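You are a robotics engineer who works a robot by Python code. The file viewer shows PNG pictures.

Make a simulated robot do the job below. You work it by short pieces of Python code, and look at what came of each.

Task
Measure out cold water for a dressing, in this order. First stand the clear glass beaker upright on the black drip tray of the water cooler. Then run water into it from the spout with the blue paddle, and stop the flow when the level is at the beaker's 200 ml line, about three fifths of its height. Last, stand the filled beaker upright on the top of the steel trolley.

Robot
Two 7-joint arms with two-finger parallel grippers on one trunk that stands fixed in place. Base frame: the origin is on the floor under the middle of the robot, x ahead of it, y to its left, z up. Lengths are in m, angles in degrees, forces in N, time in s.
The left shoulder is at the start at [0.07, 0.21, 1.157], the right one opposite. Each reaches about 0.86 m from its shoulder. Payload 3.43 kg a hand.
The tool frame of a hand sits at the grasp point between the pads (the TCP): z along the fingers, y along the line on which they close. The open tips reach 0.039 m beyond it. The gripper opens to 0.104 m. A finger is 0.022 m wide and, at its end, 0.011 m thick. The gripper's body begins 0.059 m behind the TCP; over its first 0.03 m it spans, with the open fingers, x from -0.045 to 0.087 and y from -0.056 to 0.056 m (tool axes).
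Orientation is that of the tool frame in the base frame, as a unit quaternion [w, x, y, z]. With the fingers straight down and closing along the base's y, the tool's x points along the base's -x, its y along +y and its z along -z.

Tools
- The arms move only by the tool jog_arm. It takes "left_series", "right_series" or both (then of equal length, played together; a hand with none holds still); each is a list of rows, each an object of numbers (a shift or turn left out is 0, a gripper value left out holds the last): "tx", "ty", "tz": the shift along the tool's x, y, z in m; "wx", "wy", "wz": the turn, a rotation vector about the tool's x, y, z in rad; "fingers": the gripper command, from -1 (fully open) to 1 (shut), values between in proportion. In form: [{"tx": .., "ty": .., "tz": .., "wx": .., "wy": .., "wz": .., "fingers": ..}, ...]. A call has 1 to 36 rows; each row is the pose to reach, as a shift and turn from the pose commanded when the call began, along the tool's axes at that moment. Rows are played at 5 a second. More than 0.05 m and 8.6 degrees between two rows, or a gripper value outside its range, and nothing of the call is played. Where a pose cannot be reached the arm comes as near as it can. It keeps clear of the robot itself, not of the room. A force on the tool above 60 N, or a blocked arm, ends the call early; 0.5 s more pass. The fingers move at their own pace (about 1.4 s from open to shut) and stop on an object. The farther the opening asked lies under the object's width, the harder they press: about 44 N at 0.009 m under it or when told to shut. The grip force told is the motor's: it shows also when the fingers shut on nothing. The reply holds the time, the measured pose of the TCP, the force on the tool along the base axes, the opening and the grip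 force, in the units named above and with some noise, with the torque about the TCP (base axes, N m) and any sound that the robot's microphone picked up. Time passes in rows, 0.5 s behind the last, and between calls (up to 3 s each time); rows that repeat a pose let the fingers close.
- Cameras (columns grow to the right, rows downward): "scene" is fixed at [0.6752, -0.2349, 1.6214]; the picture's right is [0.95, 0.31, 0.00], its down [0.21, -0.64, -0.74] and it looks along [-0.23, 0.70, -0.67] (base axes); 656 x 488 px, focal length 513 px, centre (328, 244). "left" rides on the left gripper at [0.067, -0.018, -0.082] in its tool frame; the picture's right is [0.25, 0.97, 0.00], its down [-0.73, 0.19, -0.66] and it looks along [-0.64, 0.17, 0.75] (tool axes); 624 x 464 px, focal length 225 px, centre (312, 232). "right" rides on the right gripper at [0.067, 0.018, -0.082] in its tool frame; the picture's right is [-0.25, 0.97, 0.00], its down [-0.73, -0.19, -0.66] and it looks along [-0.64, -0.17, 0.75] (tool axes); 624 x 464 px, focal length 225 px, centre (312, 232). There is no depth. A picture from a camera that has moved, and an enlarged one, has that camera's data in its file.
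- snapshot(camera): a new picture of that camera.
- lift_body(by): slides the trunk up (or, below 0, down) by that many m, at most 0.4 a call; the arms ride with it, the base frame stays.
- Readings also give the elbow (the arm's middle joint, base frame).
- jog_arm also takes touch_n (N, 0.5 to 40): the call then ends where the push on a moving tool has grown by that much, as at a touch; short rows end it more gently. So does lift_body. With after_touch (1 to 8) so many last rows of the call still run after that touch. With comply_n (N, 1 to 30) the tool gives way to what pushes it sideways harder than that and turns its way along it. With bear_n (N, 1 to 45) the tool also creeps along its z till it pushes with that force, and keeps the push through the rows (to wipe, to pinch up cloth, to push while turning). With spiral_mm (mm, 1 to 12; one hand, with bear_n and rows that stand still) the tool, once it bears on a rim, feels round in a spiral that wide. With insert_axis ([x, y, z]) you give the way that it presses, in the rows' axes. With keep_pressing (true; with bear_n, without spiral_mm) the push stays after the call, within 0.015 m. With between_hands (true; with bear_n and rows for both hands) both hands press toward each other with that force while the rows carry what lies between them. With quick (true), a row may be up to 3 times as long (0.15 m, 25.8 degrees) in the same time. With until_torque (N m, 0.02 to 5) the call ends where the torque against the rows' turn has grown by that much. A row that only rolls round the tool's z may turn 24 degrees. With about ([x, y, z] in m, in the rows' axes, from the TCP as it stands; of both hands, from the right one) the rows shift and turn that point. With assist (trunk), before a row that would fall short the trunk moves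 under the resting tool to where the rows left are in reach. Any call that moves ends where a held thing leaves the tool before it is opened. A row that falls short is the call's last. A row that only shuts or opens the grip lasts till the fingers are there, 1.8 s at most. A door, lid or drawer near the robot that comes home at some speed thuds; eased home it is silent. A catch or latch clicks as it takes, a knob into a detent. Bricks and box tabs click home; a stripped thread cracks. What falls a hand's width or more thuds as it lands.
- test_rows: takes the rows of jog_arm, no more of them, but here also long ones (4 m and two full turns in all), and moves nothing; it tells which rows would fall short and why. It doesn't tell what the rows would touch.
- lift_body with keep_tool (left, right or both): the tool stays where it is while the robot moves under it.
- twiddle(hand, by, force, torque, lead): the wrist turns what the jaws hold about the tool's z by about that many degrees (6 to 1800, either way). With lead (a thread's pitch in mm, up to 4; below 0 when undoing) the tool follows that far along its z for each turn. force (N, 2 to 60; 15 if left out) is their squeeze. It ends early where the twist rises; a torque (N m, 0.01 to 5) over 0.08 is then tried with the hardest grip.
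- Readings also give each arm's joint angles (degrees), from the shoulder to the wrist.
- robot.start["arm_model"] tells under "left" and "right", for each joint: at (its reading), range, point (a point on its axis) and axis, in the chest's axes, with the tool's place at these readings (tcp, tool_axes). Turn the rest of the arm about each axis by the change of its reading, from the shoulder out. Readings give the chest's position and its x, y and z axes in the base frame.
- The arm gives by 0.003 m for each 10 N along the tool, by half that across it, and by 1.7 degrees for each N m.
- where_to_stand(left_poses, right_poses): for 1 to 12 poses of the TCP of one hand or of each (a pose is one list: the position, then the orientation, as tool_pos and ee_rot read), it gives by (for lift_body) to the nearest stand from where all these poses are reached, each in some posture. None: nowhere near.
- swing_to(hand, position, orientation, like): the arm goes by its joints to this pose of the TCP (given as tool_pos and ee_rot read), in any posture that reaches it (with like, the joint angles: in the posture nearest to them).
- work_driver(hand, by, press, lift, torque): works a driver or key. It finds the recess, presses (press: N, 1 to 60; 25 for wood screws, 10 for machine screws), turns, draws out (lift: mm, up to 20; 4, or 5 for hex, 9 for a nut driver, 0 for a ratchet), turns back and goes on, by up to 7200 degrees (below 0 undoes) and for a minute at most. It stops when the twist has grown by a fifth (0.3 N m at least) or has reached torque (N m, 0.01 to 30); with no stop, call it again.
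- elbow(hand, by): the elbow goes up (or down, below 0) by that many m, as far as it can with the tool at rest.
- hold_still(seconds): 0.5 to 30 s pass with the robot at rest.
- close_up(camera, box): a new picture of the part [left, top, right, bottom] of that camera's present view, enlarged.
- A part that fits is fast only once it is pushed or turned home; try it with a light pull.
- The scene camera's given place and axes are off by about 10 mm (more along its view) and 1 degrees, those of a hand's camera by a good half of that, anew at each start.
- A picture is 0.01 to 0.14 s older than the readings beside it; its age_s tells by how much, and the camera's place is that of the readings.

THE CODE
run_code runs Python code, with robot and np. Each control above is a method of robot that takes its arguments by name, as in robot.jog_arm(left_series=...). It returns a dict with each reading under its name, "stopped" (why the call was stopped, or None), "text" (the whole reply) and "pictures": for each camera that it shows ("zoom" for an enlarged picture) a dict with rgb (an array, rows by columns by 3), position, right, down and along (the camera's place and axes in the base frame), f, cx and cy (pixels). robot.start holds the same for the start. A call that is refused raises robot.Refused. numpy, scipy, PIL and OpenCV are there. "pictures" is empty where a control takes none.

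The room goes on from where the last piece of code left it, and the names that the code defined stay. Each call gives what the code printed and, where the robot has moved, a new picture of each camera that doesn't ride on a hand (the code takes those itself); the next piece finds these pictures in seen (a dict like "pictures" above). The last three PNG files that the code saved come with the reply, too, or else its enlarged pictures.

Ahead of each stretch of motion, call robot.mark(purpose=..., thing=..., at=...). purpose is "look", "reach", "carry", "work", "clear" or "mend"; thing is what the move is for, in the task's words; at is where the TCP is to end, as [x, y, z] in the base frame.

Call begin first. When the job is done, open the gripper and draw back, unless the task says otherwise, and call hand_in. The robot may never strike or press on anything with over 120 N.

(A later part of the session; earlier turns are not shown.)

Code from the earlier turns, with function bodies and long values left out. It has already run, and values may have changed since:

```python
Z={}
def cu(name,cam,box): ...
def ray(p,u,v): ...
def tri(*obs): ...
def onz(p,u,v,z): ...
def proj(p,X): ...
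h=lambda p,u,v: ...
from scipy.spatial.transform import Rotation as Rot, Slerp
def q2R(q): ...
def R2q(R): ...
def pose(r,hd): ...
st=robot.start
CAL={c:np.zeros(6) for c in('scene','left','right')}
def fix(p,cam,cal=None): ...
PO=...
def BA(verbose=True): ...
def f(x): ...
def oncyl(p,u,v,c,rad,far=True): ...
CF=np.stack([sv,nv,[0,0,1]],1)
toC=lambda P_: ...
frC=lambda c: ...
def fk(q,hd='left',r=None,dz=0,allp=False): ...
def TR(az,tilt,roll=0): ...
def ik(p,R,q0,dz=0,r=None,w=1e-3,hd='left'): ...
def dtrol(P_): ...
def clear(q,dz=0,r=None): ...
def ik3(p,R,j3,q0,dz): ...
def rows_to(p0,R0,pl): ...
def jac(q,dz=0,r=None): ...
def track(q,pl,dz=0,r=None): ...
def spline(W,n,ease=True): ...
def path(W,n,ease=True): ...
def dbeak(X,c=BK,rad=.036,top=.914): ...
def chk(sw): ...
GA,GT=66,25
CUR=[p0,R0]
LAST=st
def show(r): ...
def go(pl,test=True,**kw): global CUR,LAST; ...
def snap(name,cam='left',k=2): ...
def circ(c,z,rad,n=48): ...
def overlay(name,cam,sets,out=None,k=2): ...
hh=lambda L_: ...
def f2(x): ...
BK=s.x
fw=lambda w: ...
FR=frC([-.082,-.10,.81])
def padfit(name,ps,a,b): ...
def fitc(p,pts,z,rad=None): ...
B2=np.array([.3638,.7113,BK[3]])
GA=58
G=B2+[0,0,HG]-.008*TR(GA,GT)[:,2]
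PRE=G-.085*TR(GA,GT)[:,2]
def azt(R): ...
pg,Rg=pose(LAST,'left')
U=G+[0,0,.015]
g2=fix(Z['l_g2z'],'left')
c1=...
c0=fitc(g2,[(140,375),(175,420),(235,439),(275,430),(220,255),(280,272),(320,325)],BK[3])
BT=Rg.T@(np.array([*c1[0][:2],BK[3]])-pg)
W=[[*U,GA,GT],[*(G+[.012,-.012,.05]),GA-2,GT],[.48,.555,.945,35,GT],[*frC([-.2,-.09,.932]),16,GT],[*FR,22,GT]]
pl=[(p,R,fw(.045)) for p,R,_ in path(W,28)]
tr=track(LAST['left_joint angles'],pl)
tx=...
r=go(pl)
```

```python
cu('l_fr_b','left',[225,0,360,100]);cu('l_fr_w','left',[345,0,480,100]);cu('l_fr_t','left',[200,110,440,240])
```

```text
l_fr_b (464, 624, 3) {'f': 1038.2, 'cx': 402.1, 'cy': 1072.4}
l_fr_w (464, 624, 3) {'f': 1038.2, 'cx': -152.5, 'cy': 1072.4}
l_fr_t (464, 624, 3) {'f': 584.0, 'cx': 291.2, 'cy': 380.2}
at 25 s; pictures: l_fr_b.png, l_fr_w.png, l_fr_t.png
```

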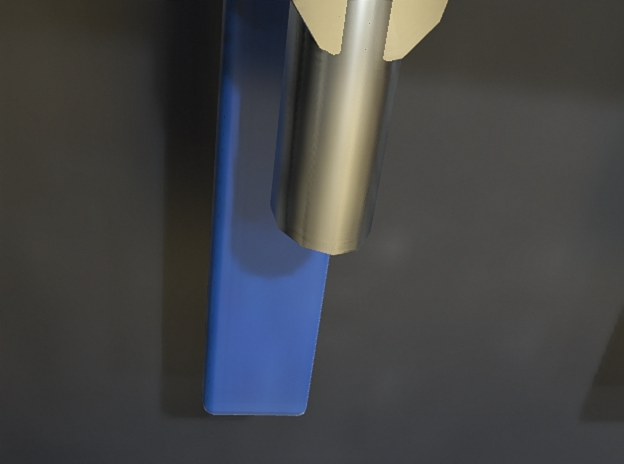

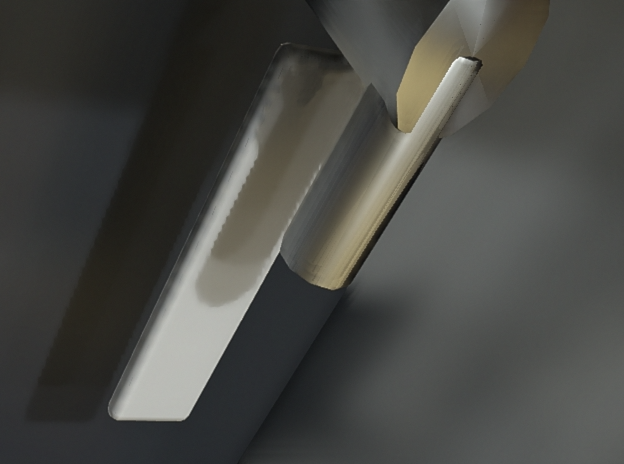

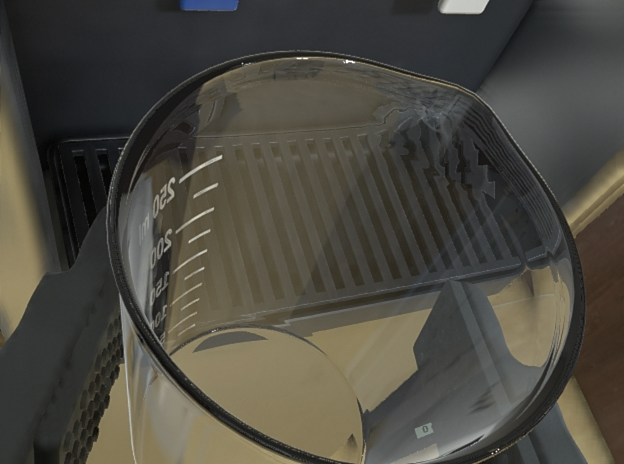

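```python
PO['padL']=[('left',Z['l_fr_b'],207,415),('right',Z['r_pad'],273,194)]
PO['padR']=[('left',Z['l_fr_b'],306,415),('right',Z['r_pad'],213,248)]
PO['wL']=[('left',Z['l_fr_w'],108,420),('left',Z['l_f1'],335,372)]
PO['wR']=[('left',Z['l_fr_w'],187,420),('left',Z['l_f1'],316,380)]
PO['spout']=[('left',Z['l_fr_b'],320,219),('right',Z['r_pad'],277,249),('left',Z['l_f1'],389,353)]
PO['spoutW']=[('left',Z['l_fr_w'],317,264),('left',Z['l_f1'],284,403)]
PO['trayBL'].append(('left',Z['l_fr_t'],48,139))
PO['post2'].append(('left',Z['l_pre_p'],394,171))
PO['tape']=[('left',Z['l_pre'],187.5,107.3),('left',Z['l_g'],116,131.3),('scene',Z['s_pre_z'],351,218.5)]
CAL0={k:v.copy() for k,v in CAL.items()}
X=BA()
for n in X:print(n,toC(X[n]))
def onC(p,u,v,ax,val):
    o,d=ray(p,u,v);o=toC(o);d=d@CF;return o+d*(val-o[ax])/d[ax]
w_=fix(Z['l_fr_w'],'left')
print('white paddle top',onC(w_,281,43,0,toC(X['wL'])[0]),'tap nose',onC(w_,477,58,0,toC(X['spoutW'])[0]),'tap bottom',onC(w_,425,140,0,toC(X['spoutW'])[0]))
t_=fix(Z['l_fr_t'],'left')
for u,v in((48,139),(300,305),(520,262),(300,322)):print(onC(t_,u,v,2,.67))
```

```text
l_f1 [ 0.5 -1. ]; l_f1 [-1.   1.5]; l_f1 [ 1.  -5.8]; l_f1 [-0.5  1.5]; l_f2 [ 0.8 -0.7]; l_f2 [ 1.6 -1.1]; l_f2 [-2.1  3.2]; l_f2 [ 0.6 -0.4]; r_f2 [ 1.1 -0.1]; r_f2 [ 0.3 -0.8]; r_f2 [-3.1  0.2]; r_f2 [1.9 1.3]; r_tips [ 1.6 -1.7]; r_tips [-1.2 -3.4]; r_tips [-1.5 -0.3]; r_tips [2.3 0.8]; s_rgrip [0.1 2.5]; s_rgrip [1.1 2.7]; s_rgrip [-0.5 -2.4]; s_beaker [-0.5  0.1]; s_beaker [-0.9  1.6]; s_beaker [-1.3 -1.7]; 
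 post1 [0.3922 0.4304 0.8586] [[-0.3, -0.1], [0.0, 0.0], [0.5, 0.4]]
 post2 [0.6743 0.7122 0.8599] [[-0.0, 0.3], [0.5, 0.4], [0.0, 0.4]]
 seamL [0.614  0.403  0.8937] [[1.7, -5.0], [-0.3, -1.0], [-0.1, 0.3]]
 seamR [0.8285 0.1881 0.8932] [[-1.9, 4.9], [1.4, 0.5]]
 trayBL [0.7043 0.4466 0.6738] [[0.9, -2.1], [0.7, -0.3], [0.5, 0.2]]
 trayFL [0.6284 0.3688 0.6718] [[-0.4, 1.5], [1.0, 0.8], [-0.2, -1.0]]
 alcTL [0.6313 0.3869 0.8793] [[0.1, 0.3], [-0.5, -0.9], [0.2, 1.3]]
 alcTR [0.8133 0.2099 0.8775] [[1.0, -1.8], [-0.6, -0.3]]
 padL [0.7194 0.3866 0.766 ] [[-0.6, -0.4], [-5.3, -0.2]]
 padR [0.7338 0.3716 0.7665] [[-0.4, -0.3], [-2.8, -0.4]]
 wL [0.8012 0.3104 0.7631] [[-0.0, 0.0], [-0.0, 0.0]]
 wR [0.8145 0.2943 0.7648] [[-0.4, 0.1], [-0.7, 0.6]]
 spout [0.7092 0.3631 0.8164] [[0.0, 0.4], [2.4, 0.3], [-0.4, 0.6]]
 spoutW [0.786  0.2862 0.8159] [[0.4, -0.0], [0.8, -0.4]]
 tape [0.2104 0.8498 0.8488] [[-0.2, -0.4], [0.1, 0.4], [3.8, -1.9]]
 {'scene': array([-0.0083,  0.0102, -0.0018,  0.0091,  0.0017, -0.0006]), 'left': array([-0.0008, -0.002 , -0.0084, -0.0071, -0.0008,  0.0054]), 'right': array([-0.0016, -0.0086,  0.0065,  0.0034,  0.0032,  0.0017])} [ 0.0102  0.0381 -0.0298]
post1 [-0.3273 -0.1398  0.8586]
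post2 [-0.3264  0.2589  0.8599]
seamL [-0.1508 -0.0027  0.8937]
seamR [ 0.1528 -0.0036  0.8932]
trayBL [-0.1176  0.092   0.6738]
trayFL [-0.1165 -0.0167  0.6718]
alcTL [-0.1272 -0.0018  0.8793]
alcTR [0.1266 0.0012 0.8775]
padL [-0.0646  0.0601  0.766 ]
padR [-0.0438  0.0597  0.7665]
wL [0.0471 0.0639 0.7631]
wR [0.0679 0.0619 0.7648]
spout [-0.0552  0.0363  0.8164]
spoutW [0.0534 0.036  0.8159]
tape [-0.7521  0.029   0.8488]
white paddle top [0.0471 0.0663 0.8336] tap nose [0.0534 0.0288 0.8504] tap bottom [0.0534 0.029  0.8394]
[-0.1178  0.0957  0.67  ]
[-0.0171 -0.0163  0.67  ]
[ 0.12   -0.0112  0.67  ]
[-0.02   -0.0254  0.67  ]
at 25 s; pictures: none, as the robot has not moved
```

```python
g2=fix(Z['l_g2z'],'left')
RIMPX=[(119,170),(140,105),(200,52),(280,35),(480,168),(497,240),(470,315),(400,366),(330,375),(250,353),(170,297),(130,230)]
c1=fitc(g2,RIMPX,BK[2]);BT=Rg.T@(np.array([*c1[0][:2],BK[3]])-pg);print(c1,BT)
PA=34
tcp_for=lambda base,az:np.asarray(base)-TR(az,GT)@BT
HOV=tcp_for(frC([-.051,.018,.678]),PA)
W=[[*FR,22,GT],[*tcp_for(frC([-.062,-.062,.695]),28),28,GT],[*tcp_for(frC([-.054,-.02,.682]),32),32,GT],[*HOV,PA,GT]]
pl=[(p,R,fw(.045)) for p,R,_ in path(W,13)]
tr=track(LAST['left_joint angles'],pl)
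for it,(q,e) in list(zip(pl,tr))[::2]:print('  ',toC(it[0]+it[1]@BT).round(3),q.round(0),round(e,3),np.array(clear(q)))
assert min(min(clear(q)[:2]) for q,e in tr)>.1
r=go(pl)
_=snap('l_hov');_=cu('s_hov','scene',[350,320,490,430]);_=cu('r_hov','right',[410,90,510,180])
```

```text
(array([0.3635, 0.7099, 0.0349]), np.float64(0.0006)) [-0.0463  0.0004  0.0302]
   [-0.077 -0.091  0.747] [  59.   43. -110.  102.   54.  -76. -113.] 0.0 [0.16  0.114 0.152 0.2   0.2  ]
   [-0.073 -0.084  0.726] [  55.   41. -106.   96.   50.  -74. -110.] 0.0 [0.148 0.107 0.153 0.205 0.205]
   [-0.066 -0.071  0.704] [  51.   39. -101.   89.   44.  -72. -106.] 0.0 [0.136 0.103 0.157 0.212 0.213]
   [-0.059 -0.052  0.69 ] [  49.   36.  -94.   82.   38.  -70. -103.] 0.0 [0.129 0.101 0.161 0.221 0.223]
   [-0.054 -0.023  0.682] [  47.   34.  -87.   74.   31.  -66. -100.] 0.0 [0.126 0.098 0.162 0.226 0.23 ]
   [-0.052  0.001  0.679] [ 47.  32. -83.  68.  27. -62. -98.] 0.0 [0.125 0.098 0.163 0.228 0.236]
   [-0.051  0.018  0.678] [ 47.  31. -81.  64.  24. -60. -97.] 0.0 [0.125 0.097 0.163 0.23  0.239]
Traceback (most recent call last):
  File "code27", line 12, in <module>
    assert min(min(clear(q)[:2]) for q,e in tr)>.1
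           ^^^^^^^^^^^^^^^^^^^^^^^^^^^^^^^^^^^^^^^
AssertionError
at 25 s; pictures: none, as the robot has not moved
```

```python
r=go(pl)
_=snap('l_hov');_=cu('s_hov','scene',[350,320,490,430]);_=cu('r_hov','right',[410,90,510,180])
print(toC(pose(r,'left')[0]+pose(r,'left')[1]@BT))
```

```text
err [-0.0035 -0.002   0.0013] [-0.27  0.03  0.16]
t 28.1 stopped None pos [0.6891, 0.3412, 0.734] C [-0.054   0.0066  0.734 ] F [-0.2, 0.1, 1.4] T [0.03, 0.1, 0.01] w 0.07 44.2
q [47.1, 32.1, -81.5, 66.7, 24.8, -61.8, -97.7] elb [0.3056, 0.374, 0.9434] chest [0.0033, 0.0019, 1.1557] clear [0.125 0.097 0.164 0.23  0.238] {"left joints allow a turn about the tool's z of": [180.0, -270.0]}
s_hov (488, 656, 3) {'f': 2274.8, 'cx': -80.1, 'cy': -337.2}
r_hov (464, 624, 3) {'f': 1157.9, 'cx': -451.0, 'cy': 732.1}
[-0.0519  0.014   0.6793]
at 28 s; pictures: scene, l_hov.png, s_hov.png, r_hov.png
```

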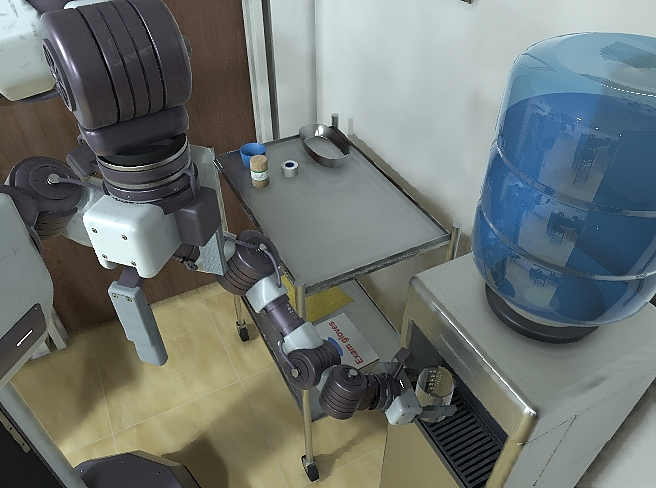

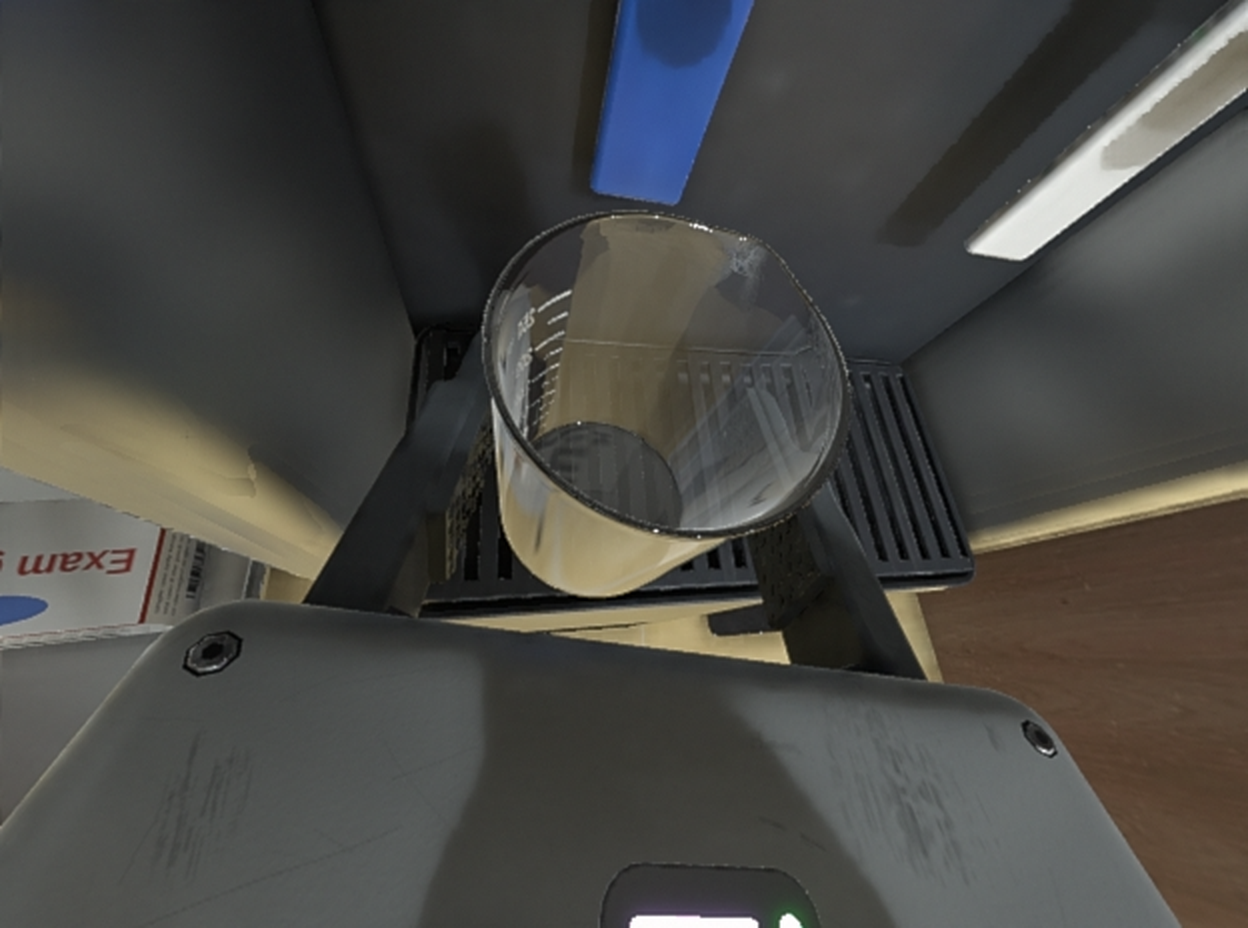

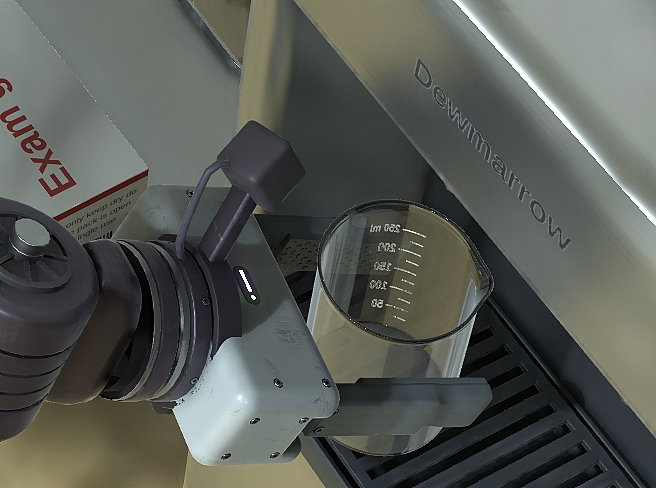

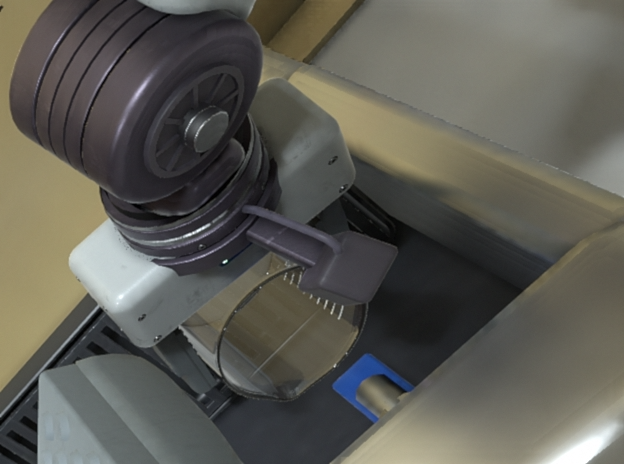

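```python
CAMT=np.array([.0665,-.0177,-.082]);CAMR=np.array([[.2522,.9677,.0011],[-.7300,.1900,-.6565],[-.6355,.1658,.7541]]).T
def toolpose(p):
    M=np.stack([p['right'],p['down'],p['along']],1);R=Rot.from_matrix(M@np.linalg.inv(CAMR)).as_matrix();return np.array(p['position'])-R@CAMT,R
cu('l_hov_b','left',[250,20,400,135]);cu('l_hov_w','left',[420,90,560,200]);cu('l_hov_t','left',[200,150,500,330])
for n in('l_hov','l_hov_b','l_hov_w','l_hov_t'):
    p,R=toolpose(Z[n]);print(toC(p),toC(p+R@BT))
```

```text
l_hov_b (464, 624, 3) {'f': 906.2, 'cx': 259.5, 'cy': 855.4}
l_hov_w (464, 624, 3) {'f': 947.4, 'cx': -438.8, 'cy': 599.0}
l_hov_t (464, 624, 3) {'f': 467.2, 'cx': 233.0, 'cy': 215.4}
[-0.0523  0.0078  0.7337] [-0.0502  0.0152  0.679 ]
[-0.0523  0.0078  0.7337] [-0.0502  0.0152  0.679 ]
[-0.0523  0.0078  0.7337] [-0.0502  0.0152  0.679 ]
[-0.0523  0.0078  0.7337] [-0.0502  0.0152  0.679 ]
at 28 s; pictures: l_hov_b.png, l_hov_w.png, l_hov_t.png
```

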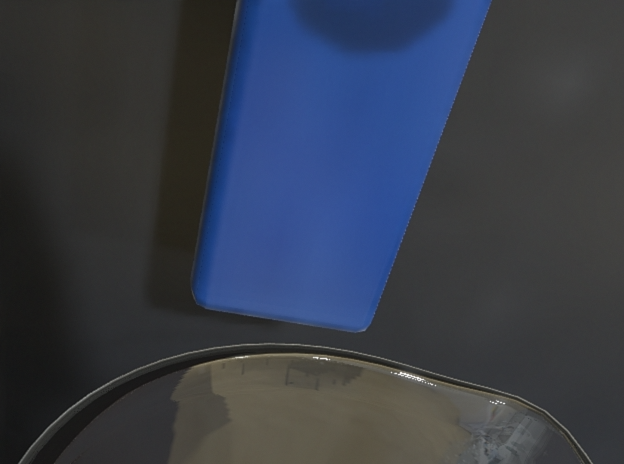

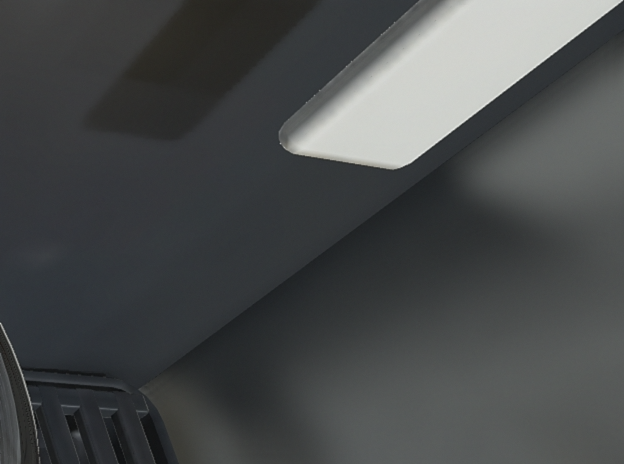

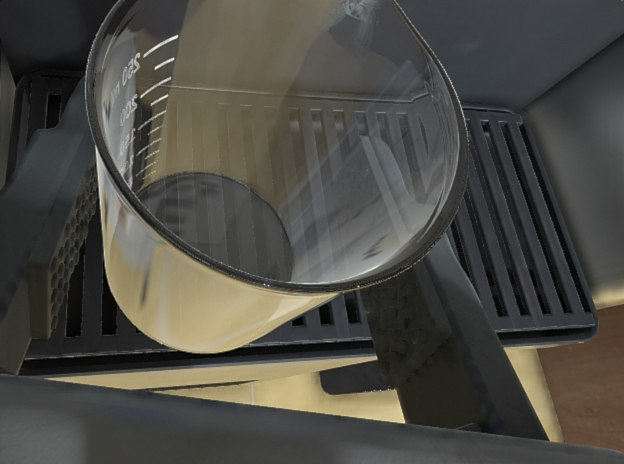

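```python
PO['padL'].append(('left',Z['l_hov_b'],196,306));PO['padR'].append(('left',Z['l_hov_b'],368,332))
PO['wL'].append(('left',Z['l_hov_w'],283,151));PO['wR'].append(('left',Z['l_hov_w'],402,170))
X=BA(False)
for n in('padL','padR','wL','wR','spout','spoutW','trayBL','trayFL','alcTL'):print(n,toC(X[n]),[(proj(fix(p,c),X[n])-[u,v]).round(1).tolist() for c,p,u,v in PO[n]])
t_=fix(Z['l_hov_t'],'left')
for u,v in((522,111),(596,322),(300,341),(100,352),(300,358)):print('tray',onC(t_,u,v,2,.672))
b_=fix(Z['l_hov_b'],'left')
print('pad upper L/R',onC(b_,240,0,1,.060),onC(b_,492,0,1,.060),onC(b_,492,0,0,toC(X['padR'])[0]))
# gripper outline
ph,Rh=toolpose(Z['l_hov_b']);sh=fix(Z['s_hov'],'scene');rh=fix(Z['r_hov'],'right')
def onT(p,u,v,ps,ax,val):
    o,d=ray(p,u,v);o=ps[1].T@(o-ps[0]);d=ps[1].T@d;return o+d*(val-o[ax])/d[ax]
for a,b in(((305,170),(366,304)),((287,140),(398,246))):
    x,e=tri((sh,*a),(rh,*b));print('cam corner',Rh.T@(x-ph),e)
sr=fix(Z['s_rgrip'],'scene');pr=pose(st,'right')
print('box corners',[onT(sr,u,v,pr,0,-.045) for u,v in((404,178),(448,125),(392,95),(437,43))])
print('body corners',[onT(sr,u,v,pr,1,-.056) for u,v in((280,250),(180,230))])
print('wall',onC(rh,400,178,1,0.),onC(rh,520,290,1,.096))
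```

```text
{'scene': array([-0.0081,  0.0101, -0.0014,  0.0094,  0.0012,  0.0006]), 'left': array([-0.0008, -0.0013, -0.0089, -0.0051, -0.0017,  0.0066]), 'right': array([-0.0016, -0.0081,  0.0059,  0.0041,  0.003 ,  0.0012])} [ 0.0102  0.0376 -0.0304]
padL [-0.0644  0.0598  0.7669] [[0.9, -2.1], [-5.2, 1.7], [-0.9, 0.5]]
padR [-0.0442  0.0587  0.7678] [[-0.2, -1.6], [-1.9, -0.5], [-0.1, 0.5]]
wL [0.0433 0.0591 0.7671] [[0.2, -0.8], [-1.3, -0.5], [-0.3, 0.1]]
wR [0.0666 0.0602 0.7662] [[-0.7, 0.2], [-0.5, 1.1], [0.1, 0.1]]
spout [-0.0556  0.0352  0.8172] [[0.0, 0.4], [2.3, -0.4], [-0.4, 1.1]]
spoutW [0.0518 0.0339 0.8172] [[0.3, -0.0], [0.7, -0.4]]
trayBL [-0.1178  0.0908  0.6755] [[0.8, -2.7], [1.0, -0.2], [0.5, 0.3]]
trayFL [-0.1168 -0.0177  0.6724] [[-0.6, 1.7], [0.8, 0.6], [-0.2, -0.6]]
alcTL [-0.1275 -0.0026  0.8799] [[-0.1, 0.2], [-0.6, -1.0], [0.3, 1.7]]
tray [0.1244 0.0922 0.672 ]
tray [ 0.1225 -0.0173  0.672 ]
tray [-0.0161 -0.0177  0.672 ]
tray [-0.0865 -0.0173  0.672 ]
tray [-0.017  -0.0236  0.672 ]
pad upper L/R [-0.0652  0.06    0.7949] [-0.0438  0.06    0.799 ] [-0.0442  0.0588  0.7995]
cam corner [ 0.0837 -0.0172 -0.0814] [0.003, 0.003]
cam corner [ 0.0666 -0.0442 -0.0682] [0.0, 0.0]
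box corners [array([-0.045 , -0.0174, -0.0726]), array([-0.045 ,  0.0137, -0.0707]), array([-0.045 , -0.0144, -0.1047]), array([-0.045 ,  0.0158, -0.104 ])]
body corners [array([-0.0221, -0.056 , -0.0692]), array([ 0.0152, -0.056 , -0.0666])]
wall [-0.1268  0.      0.7663] [-0.1238  0.096   0.772 ]
at 28 s; pictures: none, as the robot has not moved
```

```python
CUR=[ph.copy(),Rh.copy()];print(azt(Rh),np.degrees(Rot.from_matrix(Rh@Rg.T).as_rotvec()),(Rh@Rg.T)[:,2])
pl=[(ph+CF@[0,a,b],Rh,fw(.045)) for a,b in((.0025,-.0015),(.004,-.003),(.0042,-.0045),(.0042,-.006),(.0042,-.007),(.0042,-.008),(.0042,-.009),(.0042,-.010),(.0042,-.011))]
r=go(pl,touch_n=3)
_=snap('l_set');p,R=toolpose(Z['l_set']);print(toC(p+R@BT))
```

```text
(np.float64(34.015640401137176), np.float64(25.27411953427589)) [ -0.0297   0.0077 -23.8474] [0.0002 0.0005 1.    ]
err [-0.0011 -0.0001  0.0106] [ 0.07 -0.07  0.04]
t 29.2 stopped stopped in row 3 (left hand): the force on the tool changed by as much as was asked; the commanded pose now lies on the row's line, as far along as the tool got pos [0.6931, 0.3438, 0.7333] C [-0.053   0.0112  0.7333] F [0.5, 0.2, 1.1] T [-0.02, 0.08, 0.0] w 0.07 43.8
q [47.1, 32.0, -81.1, 66.1, 24.2, -61.3, -97.5] elb [0.3056, 0.374, 0.9434] chest [0.0034, 0.0019, 1.1556] clear [0.125 0.097 0.163 0.23  0.238] {"left joints allow a turn about the tool's z of": [180.0, -280.0], 'stopped in row 3 (left hand)': "the force on the tool changed by as much as was asked; the commanded pose now lies on the row's line, as far along as the tool got"}
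[-0.0499  0.019   0.679 ]
at 29 s; pictures: scene, l_set.png
```

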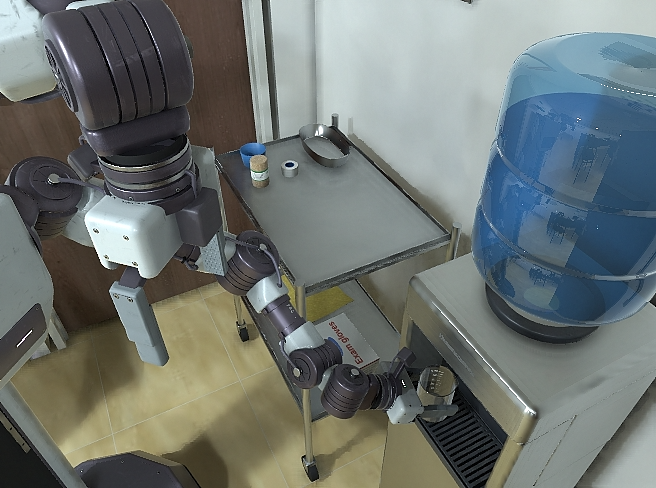

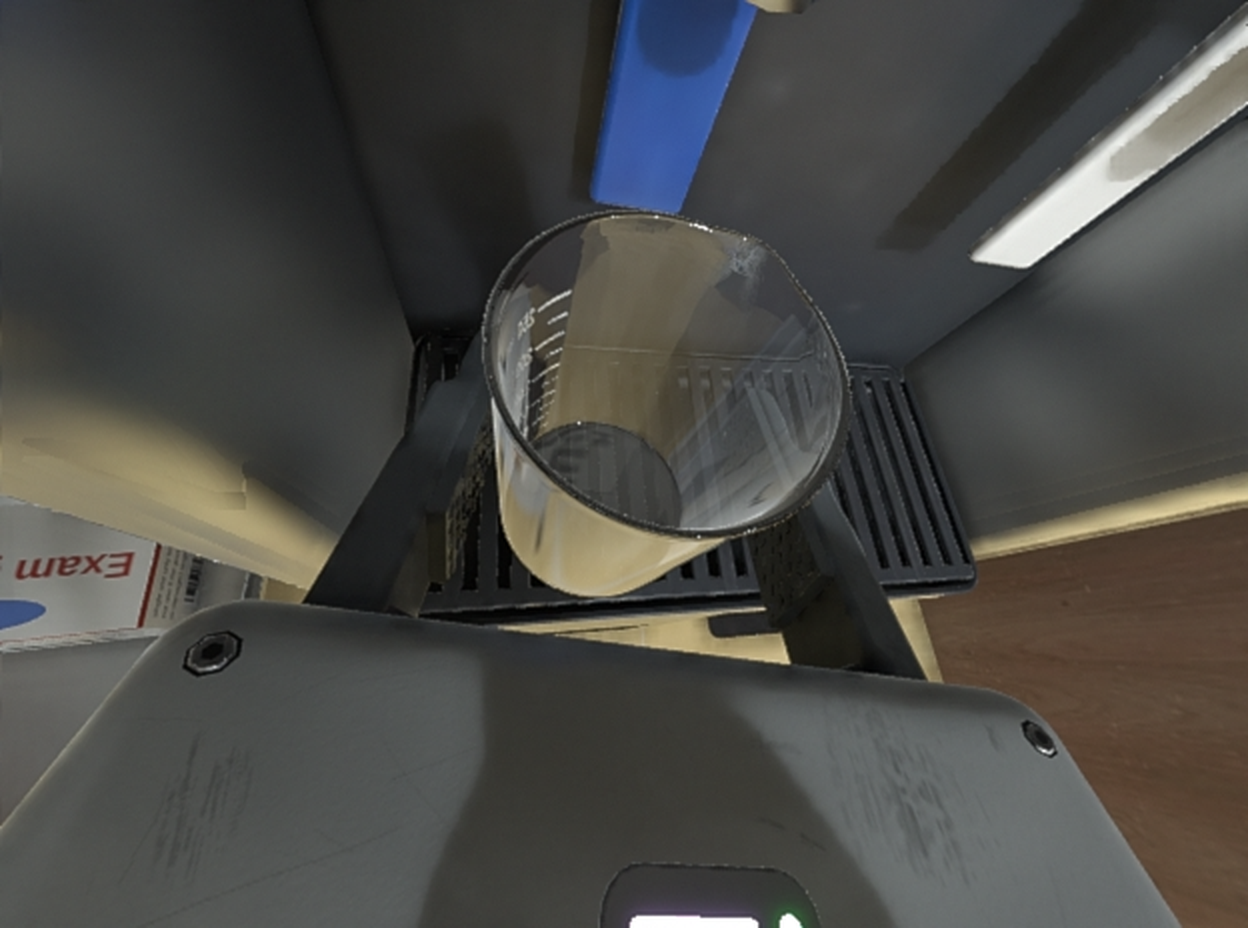

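```python
ps,Rs=toolpose(Z['l_set']);BC=toC(ps+Rs@BT);print(BC)
WO=.086;ZT=.036
def hand_pts(w):
    F=[[x,sg*(w/2+t),z] for x in(-.011,.011) for sg in(-1,1) for z,ts in((ZT,(0,.011)),(.024,(0,.011)),(.012,(0,.016)),(0,(0,.016)),(-.015,(0,.017)),(-.03,(0,.018)),(-.055,(.004,.02))) for t in ts]
    B=[[x,y,z] for x in(-.023,.023) for y in np.linspace(-.06,.06,7) for z in(-.06,-.1)]+[[-.045,y,-.07] for y in(-.018,0,.018)]
    C=[[.067,-.044,-.066],[.086,-.04,-.076],[.086,-.012,-.08],[.056,-.008,-.085],[.1,-.02,-.1]]
    return np.array(F+B+C)
def gaps(p,R,w):
    H=toC(p+hand_pts(w)@R.T)
    beak=np.hypot(np.maximum(np.linalg.norm(H[:,:2]-BC[:2],axis=1)-.036,0),np.maximum(H[:,2]-.773,0)).min()
    box=lambda lo,hi:np.linalg.norm(np.maximum(np.maximum(np.array(lo)-H,H-np.array(hi)),0),axis=1).min()
    return dict(beak=beak,wall=box([-.16,-.006,0],[-.125,.3,1]),top=box([-.16,-.006,.878],[.16,.3,1]),spout=box([-.068,.025,.816],[-.042,.1,.87]),white=box([.04,.025,.765],[.07,.1,.87]))
def press_pose(d,az=20,tilt=10,s_=-.058,z=.790):
    R=TR(az,tilt);n_=.0592-(s_+.0647)*np.tan(np.radians(45-az))+d
    return frC([s_,n_,z])-R@[0,-WO/2,ZT],R
for az,tilt in((20,10),(20,15),(25,12)):
    pp,Rp=press_pose(-.008,az,tilt)
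    W=[[*ps,*azt(Rs)],[*(ps+CF@[-.002,-.012,.04]),32,(tilt+25)/2],[*(ps+CF@[-.001,-.016,.064]),28,tilt+1],[*pp,az,tilt]]
    pl=path(W,10)+[press_pose(.012,az,tilt)];print(az,tilt)
    for it,(q,e) in zip(pl,track(LAST['left_joint angles'],pl)):print('  ',toC(it[0]).round(3),q.round(0),round(e,3),np.array(clear(q)[:3]),{k:round(float(v),3) for k,v in gaps(it[0],it[1],WO).items()})
_=cu('r_arm','right',[400,0,624,170]);_=cu('s_arm','scene',[200,220,420,420])
```

```text
[-0.0499  0.019   0.679 ]
20 10
   [-0.053  0.009  0.74 ] [ 48.  32. -82.  65.  25. -61. -98.] 0.0 [0.125 0.097 0.163] {'beak': 0.006, 'wall': 0.008, 'top': 0.03, 'spout': 0.05, 'white': 0.039}
   [-0.053  0.006  0.749] [ 48.  33. -85.  67.  28. -62. -99.] 0.0 [0.126 0.097 0.162] {'beak': 0.006, 'wall': 0.007, 'top': 0.026, 'spout': 0.056, 'white': 0.037}
   [-0.054  0.003  0.76 ] [  50.   33.  -88.   69.   33.  -64. -100.] 0.0 [0.127 0.096 0.16 ] {'beak': 0.006, 'wall': 0.007, 'top': 0.025, 'spout': 0.054, 'white': 0.034}
   [-0.054  0.     0.771] [  51.   34.  -93.   71.   37.  -65. -102.] 0.0 [0.128 0.096 0.157] {'beak': 0.007, 'wall': 0.007, 'top': 0.029, 'spout': 0.046, 'white': 0.033}
   [-0.054 -0.002  0.783] [  53.   34.  -98.   72.   43.  -65. -103.] 0.0 [0.131 0.097 0.154] {'beak': 0.006, 'wall': 0.008, 'top': 0.032, 'spout': 0.035, 'white': 0.033}
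   [-0.054 -0.003  0.795] [  55.   35. -103.   73.   49.  -64. -105.] 0.0 [0.133 0.095 0.149] {'beak': 0.007, 'wall': 0.009, 'top': 0.034, 'spout': 0.025, 'white': 0.032}
   [-0.052 -0.005  0.798] [  55.   35. -105.   73.   51.  -63. -106.] 0.0 [0.134 0.093 0.144] {'beak': 0.008, 'wall': 0.009, 'top': 0.035, 'spout': 0.02, 'white': 0.031}
   [-0.047 -0.004  0.798] [  55.   35. -105.   73.   50.  -60. -105.] 0.0 [0.135 0.09  0.14 ] {'beak': 0.007, 'wall': 0.012, 'top': 0.033, 'spout': 0.015, 'white': 0.027}
   [-0.04  -0.003  0.797] [  55.   36. -105.   72.   48.  -56. -104.] 0.0 [0.135 0.088 0.136] {'beak': 0.007, 'wall': 0.017, 'top': 0.029, 'spout': 0.012, 'white': 0.022}
   [-0.034 -0.002  0.796] [  55.   36. -105.   72.   47.  -54. -103.] 0.0 [0.136 0.087 0.134] {'beak': 0.006, 'wall': 0.021, 'top': 0.026, 'spout': 0.011, 'white': 0.019}
   [-0.034  0.018  0.796] [  56.   36. -102.   68.   42.  -51.  -99.] 0.0 [0.136 0.083 0.13 ] {'beak': 0.009, 'wall': 0.01, 'top': 0.007, 'spout': 0.01, 'white': 0.009}
20 15
   [-0.053  0.009  0.74 ] [ 47.  32. -82.  66.  25. -61. -98.] 0.0 [0.125 0.097 0.163] {'beak': 0.006, 'wall': 0.008, 'top': 0.03, 'spout': 0.05, 'white': 0.039}
   [-0.053  0.006  0.749] [ 48.  33. -84.  68.  27. -62. -99.] 0.0 [0.126 0.096 0.162] {'beak': 0.006, 'wall': 0.007, 'top': 0.025, 'spout': 0.055, 'white': 0.037}
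   [-0.054  0.003  0.76 ] [  49.   34.  -86.   70.   30.  -64. -100.] 0.0 [0.127 0.096 0.159] {'beak': 0.006, 'wall': 0.007, 'top': 0.022, 'spout': 0.054, 'white': 0.034}
   [-0.054  0.     0.771] [  51.   35.  -89.   73.   33.  -65. -101.] 0.0 [0.129 0.096 0.157] {'beak': 0.007, 'wall': 0.007, 'top': 0.025, 'spout': 0.045, 'white': 0.033}
   [-0.054 -0.002  0.784] [  52.   36.  -93.   75.   37.  -65. -103.] 0.0 [0.132 0.095 0.153] {'beak': 0.006, 'wall': 0.008, 'top': 0.027, 'spout': 0.035, 'white': 0.033}
   [-0.054 -0.004  0.796] [  54.   37.  -96.   77.   41.  -65. -104.] 0.0 [0.136 0.094 0.147] {'beak': 0.006, 'wall': 0.008, 'top': 0.028, 'spout': 0.026, 'white': 0.032}
   [-0.051 -0.005  0.798] [  54.   38.  -97.   77.   42.  -63. -105.] 0.0 [0.138 0.092 0.142] {'beak': 0.005, 'wall': 0.009, 'top': 0.028, 'spout': 0.021, 'white': 0.03}
   [-0.046 -0.004  0.799] [  54.   38.  -97.   77.   40.  -60. -104.] 0.0 [0.139 0.09  0.138] {'beak': 0.006, 'wall': 0.013, 'top': 0.025, 'spout': 0.015, 'white': 0.026}
   [-0.039 -0.003  0.799] [  54.   38.  -97.   77.   39.  -57. -103.] 0.0 [0.14  0.089 0.136] {'beak': 0.006, 'wall': 0.017, 'top': 0.022, 'spout': 0.01, 'white': 0.021}
   [-0.034 -0.002  0.799] [  54.   39.  -97.   76.   37.  -55. -103.] 0.0 [0.14  0.088 0.135] {'beak': 0.006, 'wall': 0.019, 'top': 0.019, 'spout': 0.009, 'white': 0.018}
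   [-0.034  0.018  0.799] [  55.   38.  -94.   73.   33.  -51. -100.] 0.0 [0.141 0.085 0.132] {'beak': 0.01, 'wall': 0.01, 'top': 0.0, 'spout': 0.007, 'white': 0.009}
25 12
   [-0.052  0.01   0.74 ] [ 47.  32. -82.  65.  25. -61. -98.] 0.0 [0.125 0.097 0.164] {'beak': 0.006, 'wall': 0.008, 'top': 0.03, 'spout': 0.05, 'white': 0.039}
   [-0.053  0.007  0.748] [ 48.  33. -84.  67.  27. -62. -99.] 0.0 [0.126 0.097 0.162] {'beak': 0.006, 'wall': 0.007, 'top': 0.026, 'spout': 0.055, 'white': 0.037}
   [-0.054  0.004  0.758] [  49.   33.  -87.   69.   31.  -63. -100.] 0.0 [0.127 0.096 0.16 ] {'beak': 0.006, 'wall': 0.007, 'top': 0.024, 'spout': 0.056, 'white': 0.035}
   [-0.054  0.001  0.768] [  51.   34.  -90.   71.   35.  -64. -101.] 0.0 [0.128 0.096 0.158] {'beak': 0.007, 'wall': 0.007, 'top': 0.026, 'spout': 0.048, 'white': 0.033}
   [-0.054 -0.001  0.779] [  52.   35.  -94.   73.   39.  -65. -103.] 0.0 [0.13  0.096 0.155] {'beak': 0.006, 'wall': 0.008, 'top': 0.031, 'spout': 0.039, 'white': 0.033}
   [-0.054 -0.003  0.791] [  54.   36.  -99.   74.   44.  -65. -104.] 0.0 [0.133 0.095 0.15 ] {'beak': 0.005, 'wall': 0.008, 'top': 0.03, 'spout': 0.029, 'white': 0.032}
   [-0.053 -0.004  0.798] [  55.   36. -101.   75.   47.  -64. -106.] 0.0 [0.135 0.093 0.145] {'beak': 0.007, 'wall': 0.008, 'top': 0.032, 'spout': 0.022, 'white': 0.032}
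   [-0.048 -0.004  0.798] [  55.   36. -102.   74.   47.  -62. -105.] 0.0 [0.135 0.093 0.146] {'beak': 0.006, 'wall': 0.012, 'top': 0.032, 'spout': 0.018, 'white': 0.027}
   [-0.038 -0.001  0.798] [  55.   35. -101.   72.   45.  -60. -104.] 0.0 [0.134 0.096 0.15 ] {'beak': 0.006, 'wall': 0.02, 'top': 0.028, 'spout': 0.012, 'white': 0.017}
   [-0.03   0.001  0.797] [  55.   34. -100.   70.   44.  -59. -103.] 0.0 [0.133 0.098 0.155] {'beak': 0.006, 'wall': 0.027, 'top': 0.026, 'spout': 0.01, 'white': 0.01}
   [-0.03   0.021  0.797] [  55.   34.  -98.   67.   39.  -55. -100.] 0.0 [0.133 0.095 0.151] {'beak': 0.009, 'wall': 0.017, 'top': 0.006, 'spout': 0.008, 'white': 0.006}
r_arm (464, 624, 3) {'f': 613.0, 'cx': -227.6, 'cy': 633.2}
s_arm (488, 656, 3) {'f': 1251.1, 'cx': 371.9, 'cy': 58.6}
at 29 s; pictures: r_arm.png, s_arm.png
```

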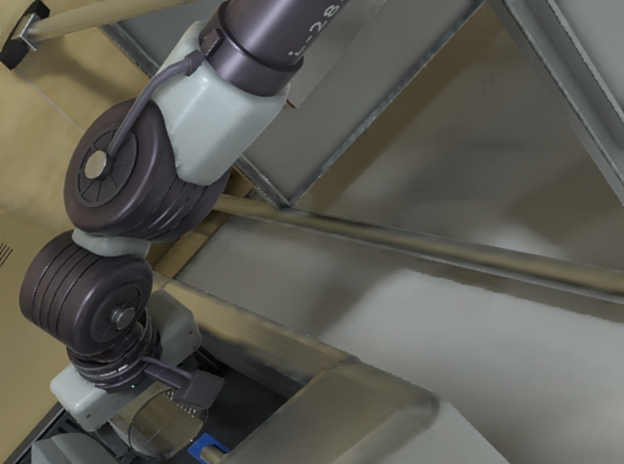

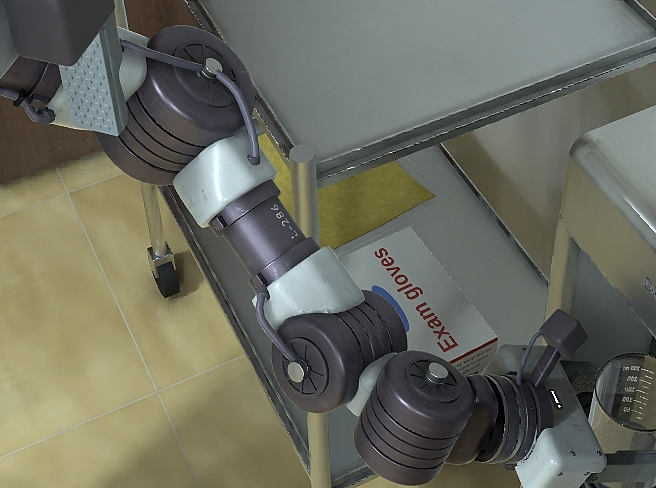

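```python
CUR=[ps.copy(),Rs.copy()]
robot.mark(purpose='clear',thing='clear glass beaker',at=ps.tolist())
r=go([(ps,Rs,fw(.087))])
assert r['left_grip_width']>.083 and np.linalg.norm(r['left_force'])<3
_=cu('l_rel','left',[220,90,450,310])
WO=.078;ZT=.035;PZ,PT=21,7
pp,Rp=press_pose(-.009,PZ,PT)
W=[[*ps,*azt(Rs),fw(.087)],[*(ps+CF@[-.002,-.011,.038]),32,16,fw(.087)],[*(ps+CF@[-.002,-.016,.061]),28,PT+1,fw(.087)],[*pp,PZ,PT,fw(WO+.0007)]]
pl=path(W,12)
print({k:round(float(min(gaps(p,R,(1-f_)*.052)[k] for p,R,f_ in pl)),3) for k in('beak','wall','top','spout','white')},{k:round(float(v),3) for k,v in gaps(*press_pose(.012,PZ,PT),WO).items()})
robot.mark(purpose='reach',thing='blue paddle',at=pp.tolist())
r=go(pl)
_=snap('l_pp');_=cu('s_pp','scene',[380,335,490,425]);_=cu('r_pp','right',[410,90,510,180])
```

```text
err [-0.0011  0.0007 -0.0004] [-0.    0.04  0.11]
t 30.9 stopped None pos [0.6931, 0.3441, 0.7334] C [-0.0532  0.0114  0.7334] F [-0.1, -0.4, 0.8] T [0.01, -0.02, 0.0] w 0.0871 0.1
q [47.1, 32.0, -80.7, 65.8, 23.8, -60.9, -97.3] elb [0.305, 0.3734, 0.9451] chest [0.0038, 0.0021, 1.1557] clear [0.124 0.096 0.163 0.229 0.238] {'left_mean force': [0.15, -0.22, 0.17], 'right_mean force': [-0.01, -0.09, -0.18], "left joints allow a turn about the tool's z of": [170.0, -280.0]}
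l_rel (464, 624, 3) {'f': 473.7, 'cx': 263.5, 'cy': 299.5}
{'beak': 0.006, 'wall': 0.006, 'top': 0.026, 'spout': 0.012, 'white': 0.021} {'beak': 0.009, 'wall': 0.01, 'top': 0.012, 'spout': 0.011, 'white': 0.016}
err [-0.0003  0.0017 -0.0001] [-0.02 -0.16 -0.43]
t 33.9 stopped None pos [0.6962, 0.3257, 0.7942] C [-0.038   0.0006  0.7942] F [-0.3, -0.1, -0.1] T [0.0, -0.01, 0.02] w 0.0776 0.0
q [55.5, 34.4, -108.7, 69.0, 53.5, -54.5, -104.1] elb [0.3185, 0.3846, 0.9724] chest [0.0036, 0.0022, 1.1557] clear [0.132 0.087 0.133 0.2   0.219] {"left joints allow a turn about the tool's z of": [110.0, -360.0]}
s_pp (488, 656, 3) {'f': 2780.3, 'cx': -252.2, 'cy': -493.4}
r_pp (464, 624, 3) {'f': 1157.9, 'cx': -451.0, 'cy': 732.1}
at 34 s; pictures: scene, l_pp.png, s_pp.png, r_pp.png
```

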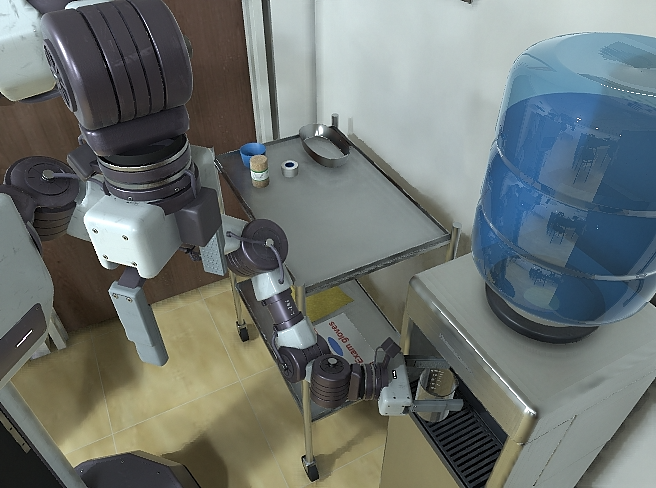

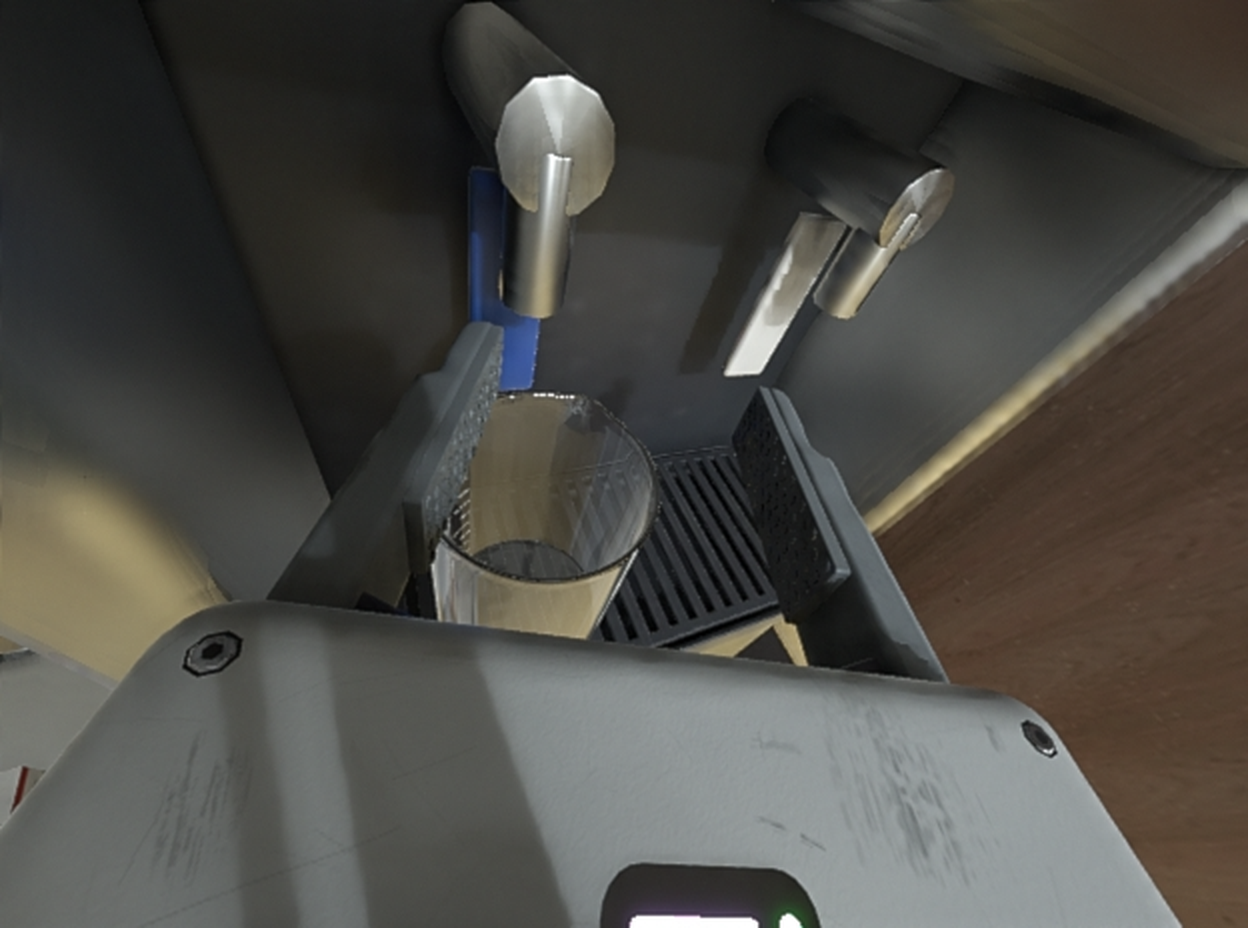

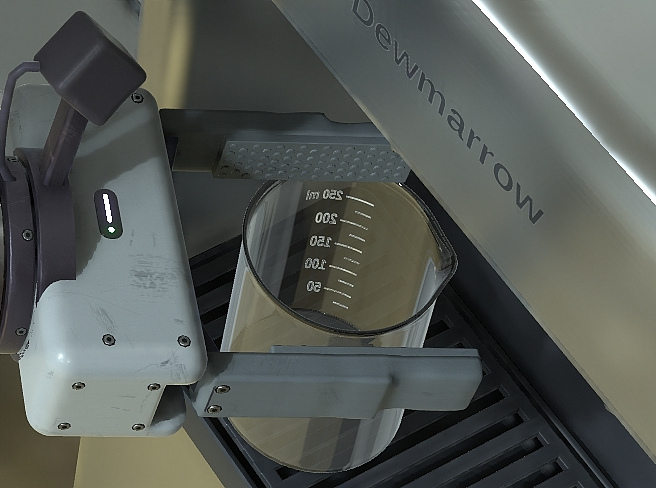

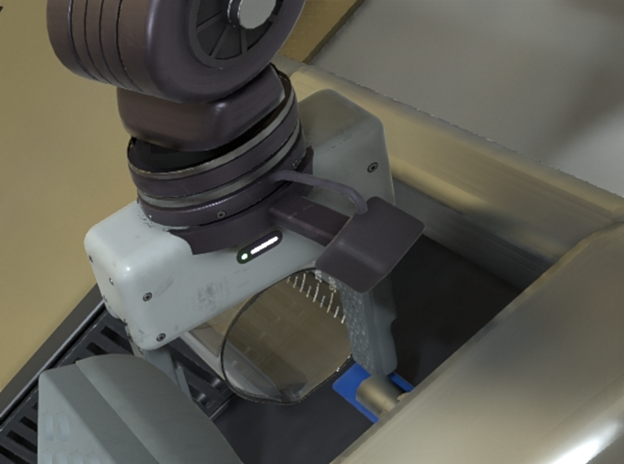

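```python
cu('l_pp_z','left',[205,115,335,215]);cu('r_pp_z','right',[440,135,510,190])
pp_,Rp_=toolpose(Z['l_pp_z']);print(toC(pp_),azt(Rp_))
tip=np.array([pp_+Rp_@[x,y,ZT] for x in(.0102,-.0102) for y in(-.039,-.050)]);print(toC(tip))
pad=np.array([frC([s_,.0592,z]) for s_ in(-.0647,-.044) for z in np.arange(.767,.84,.005)])
spt=circ(X['spout'],.817,.009,16);strm=np.array([[*X['spout'][:2],z] for z in np.arange(.68,.817,.005)])
overlay('l_pp_z','left',[tip,pad,spt,strm]);overlay('r_pp_z','right',[tip,pad,spt,strm])
BW=frC(BC)
overlay('s_pp','scene',[tip,circ(BW,.772,.0348),circ(BW,.679,.0337),strm])
```

```text
l_pp_z (464, 624, 3) {'f': 1042.2, 'cx': 506.9, 'cy': 542.9}
r_pp_z (464, 624, 3) {'f': 1894.8, 'cx': -1063.1, 'cy': 818.3}
[-0.0358  0.0008  0.7925] (np.float64(20.624356178231274), np.float64(6.842688723460295))
[[-0.0564  0.0497  0.7983]
 [-0.0665  0.0542  0.7982]
 [-0.0574  0.0474  0.778 ]
 [-0.0674  0.052   0.778 ]]
at 34 s; pictures: l_pp_z.png, r_pp_z.png, s_pp.png
```

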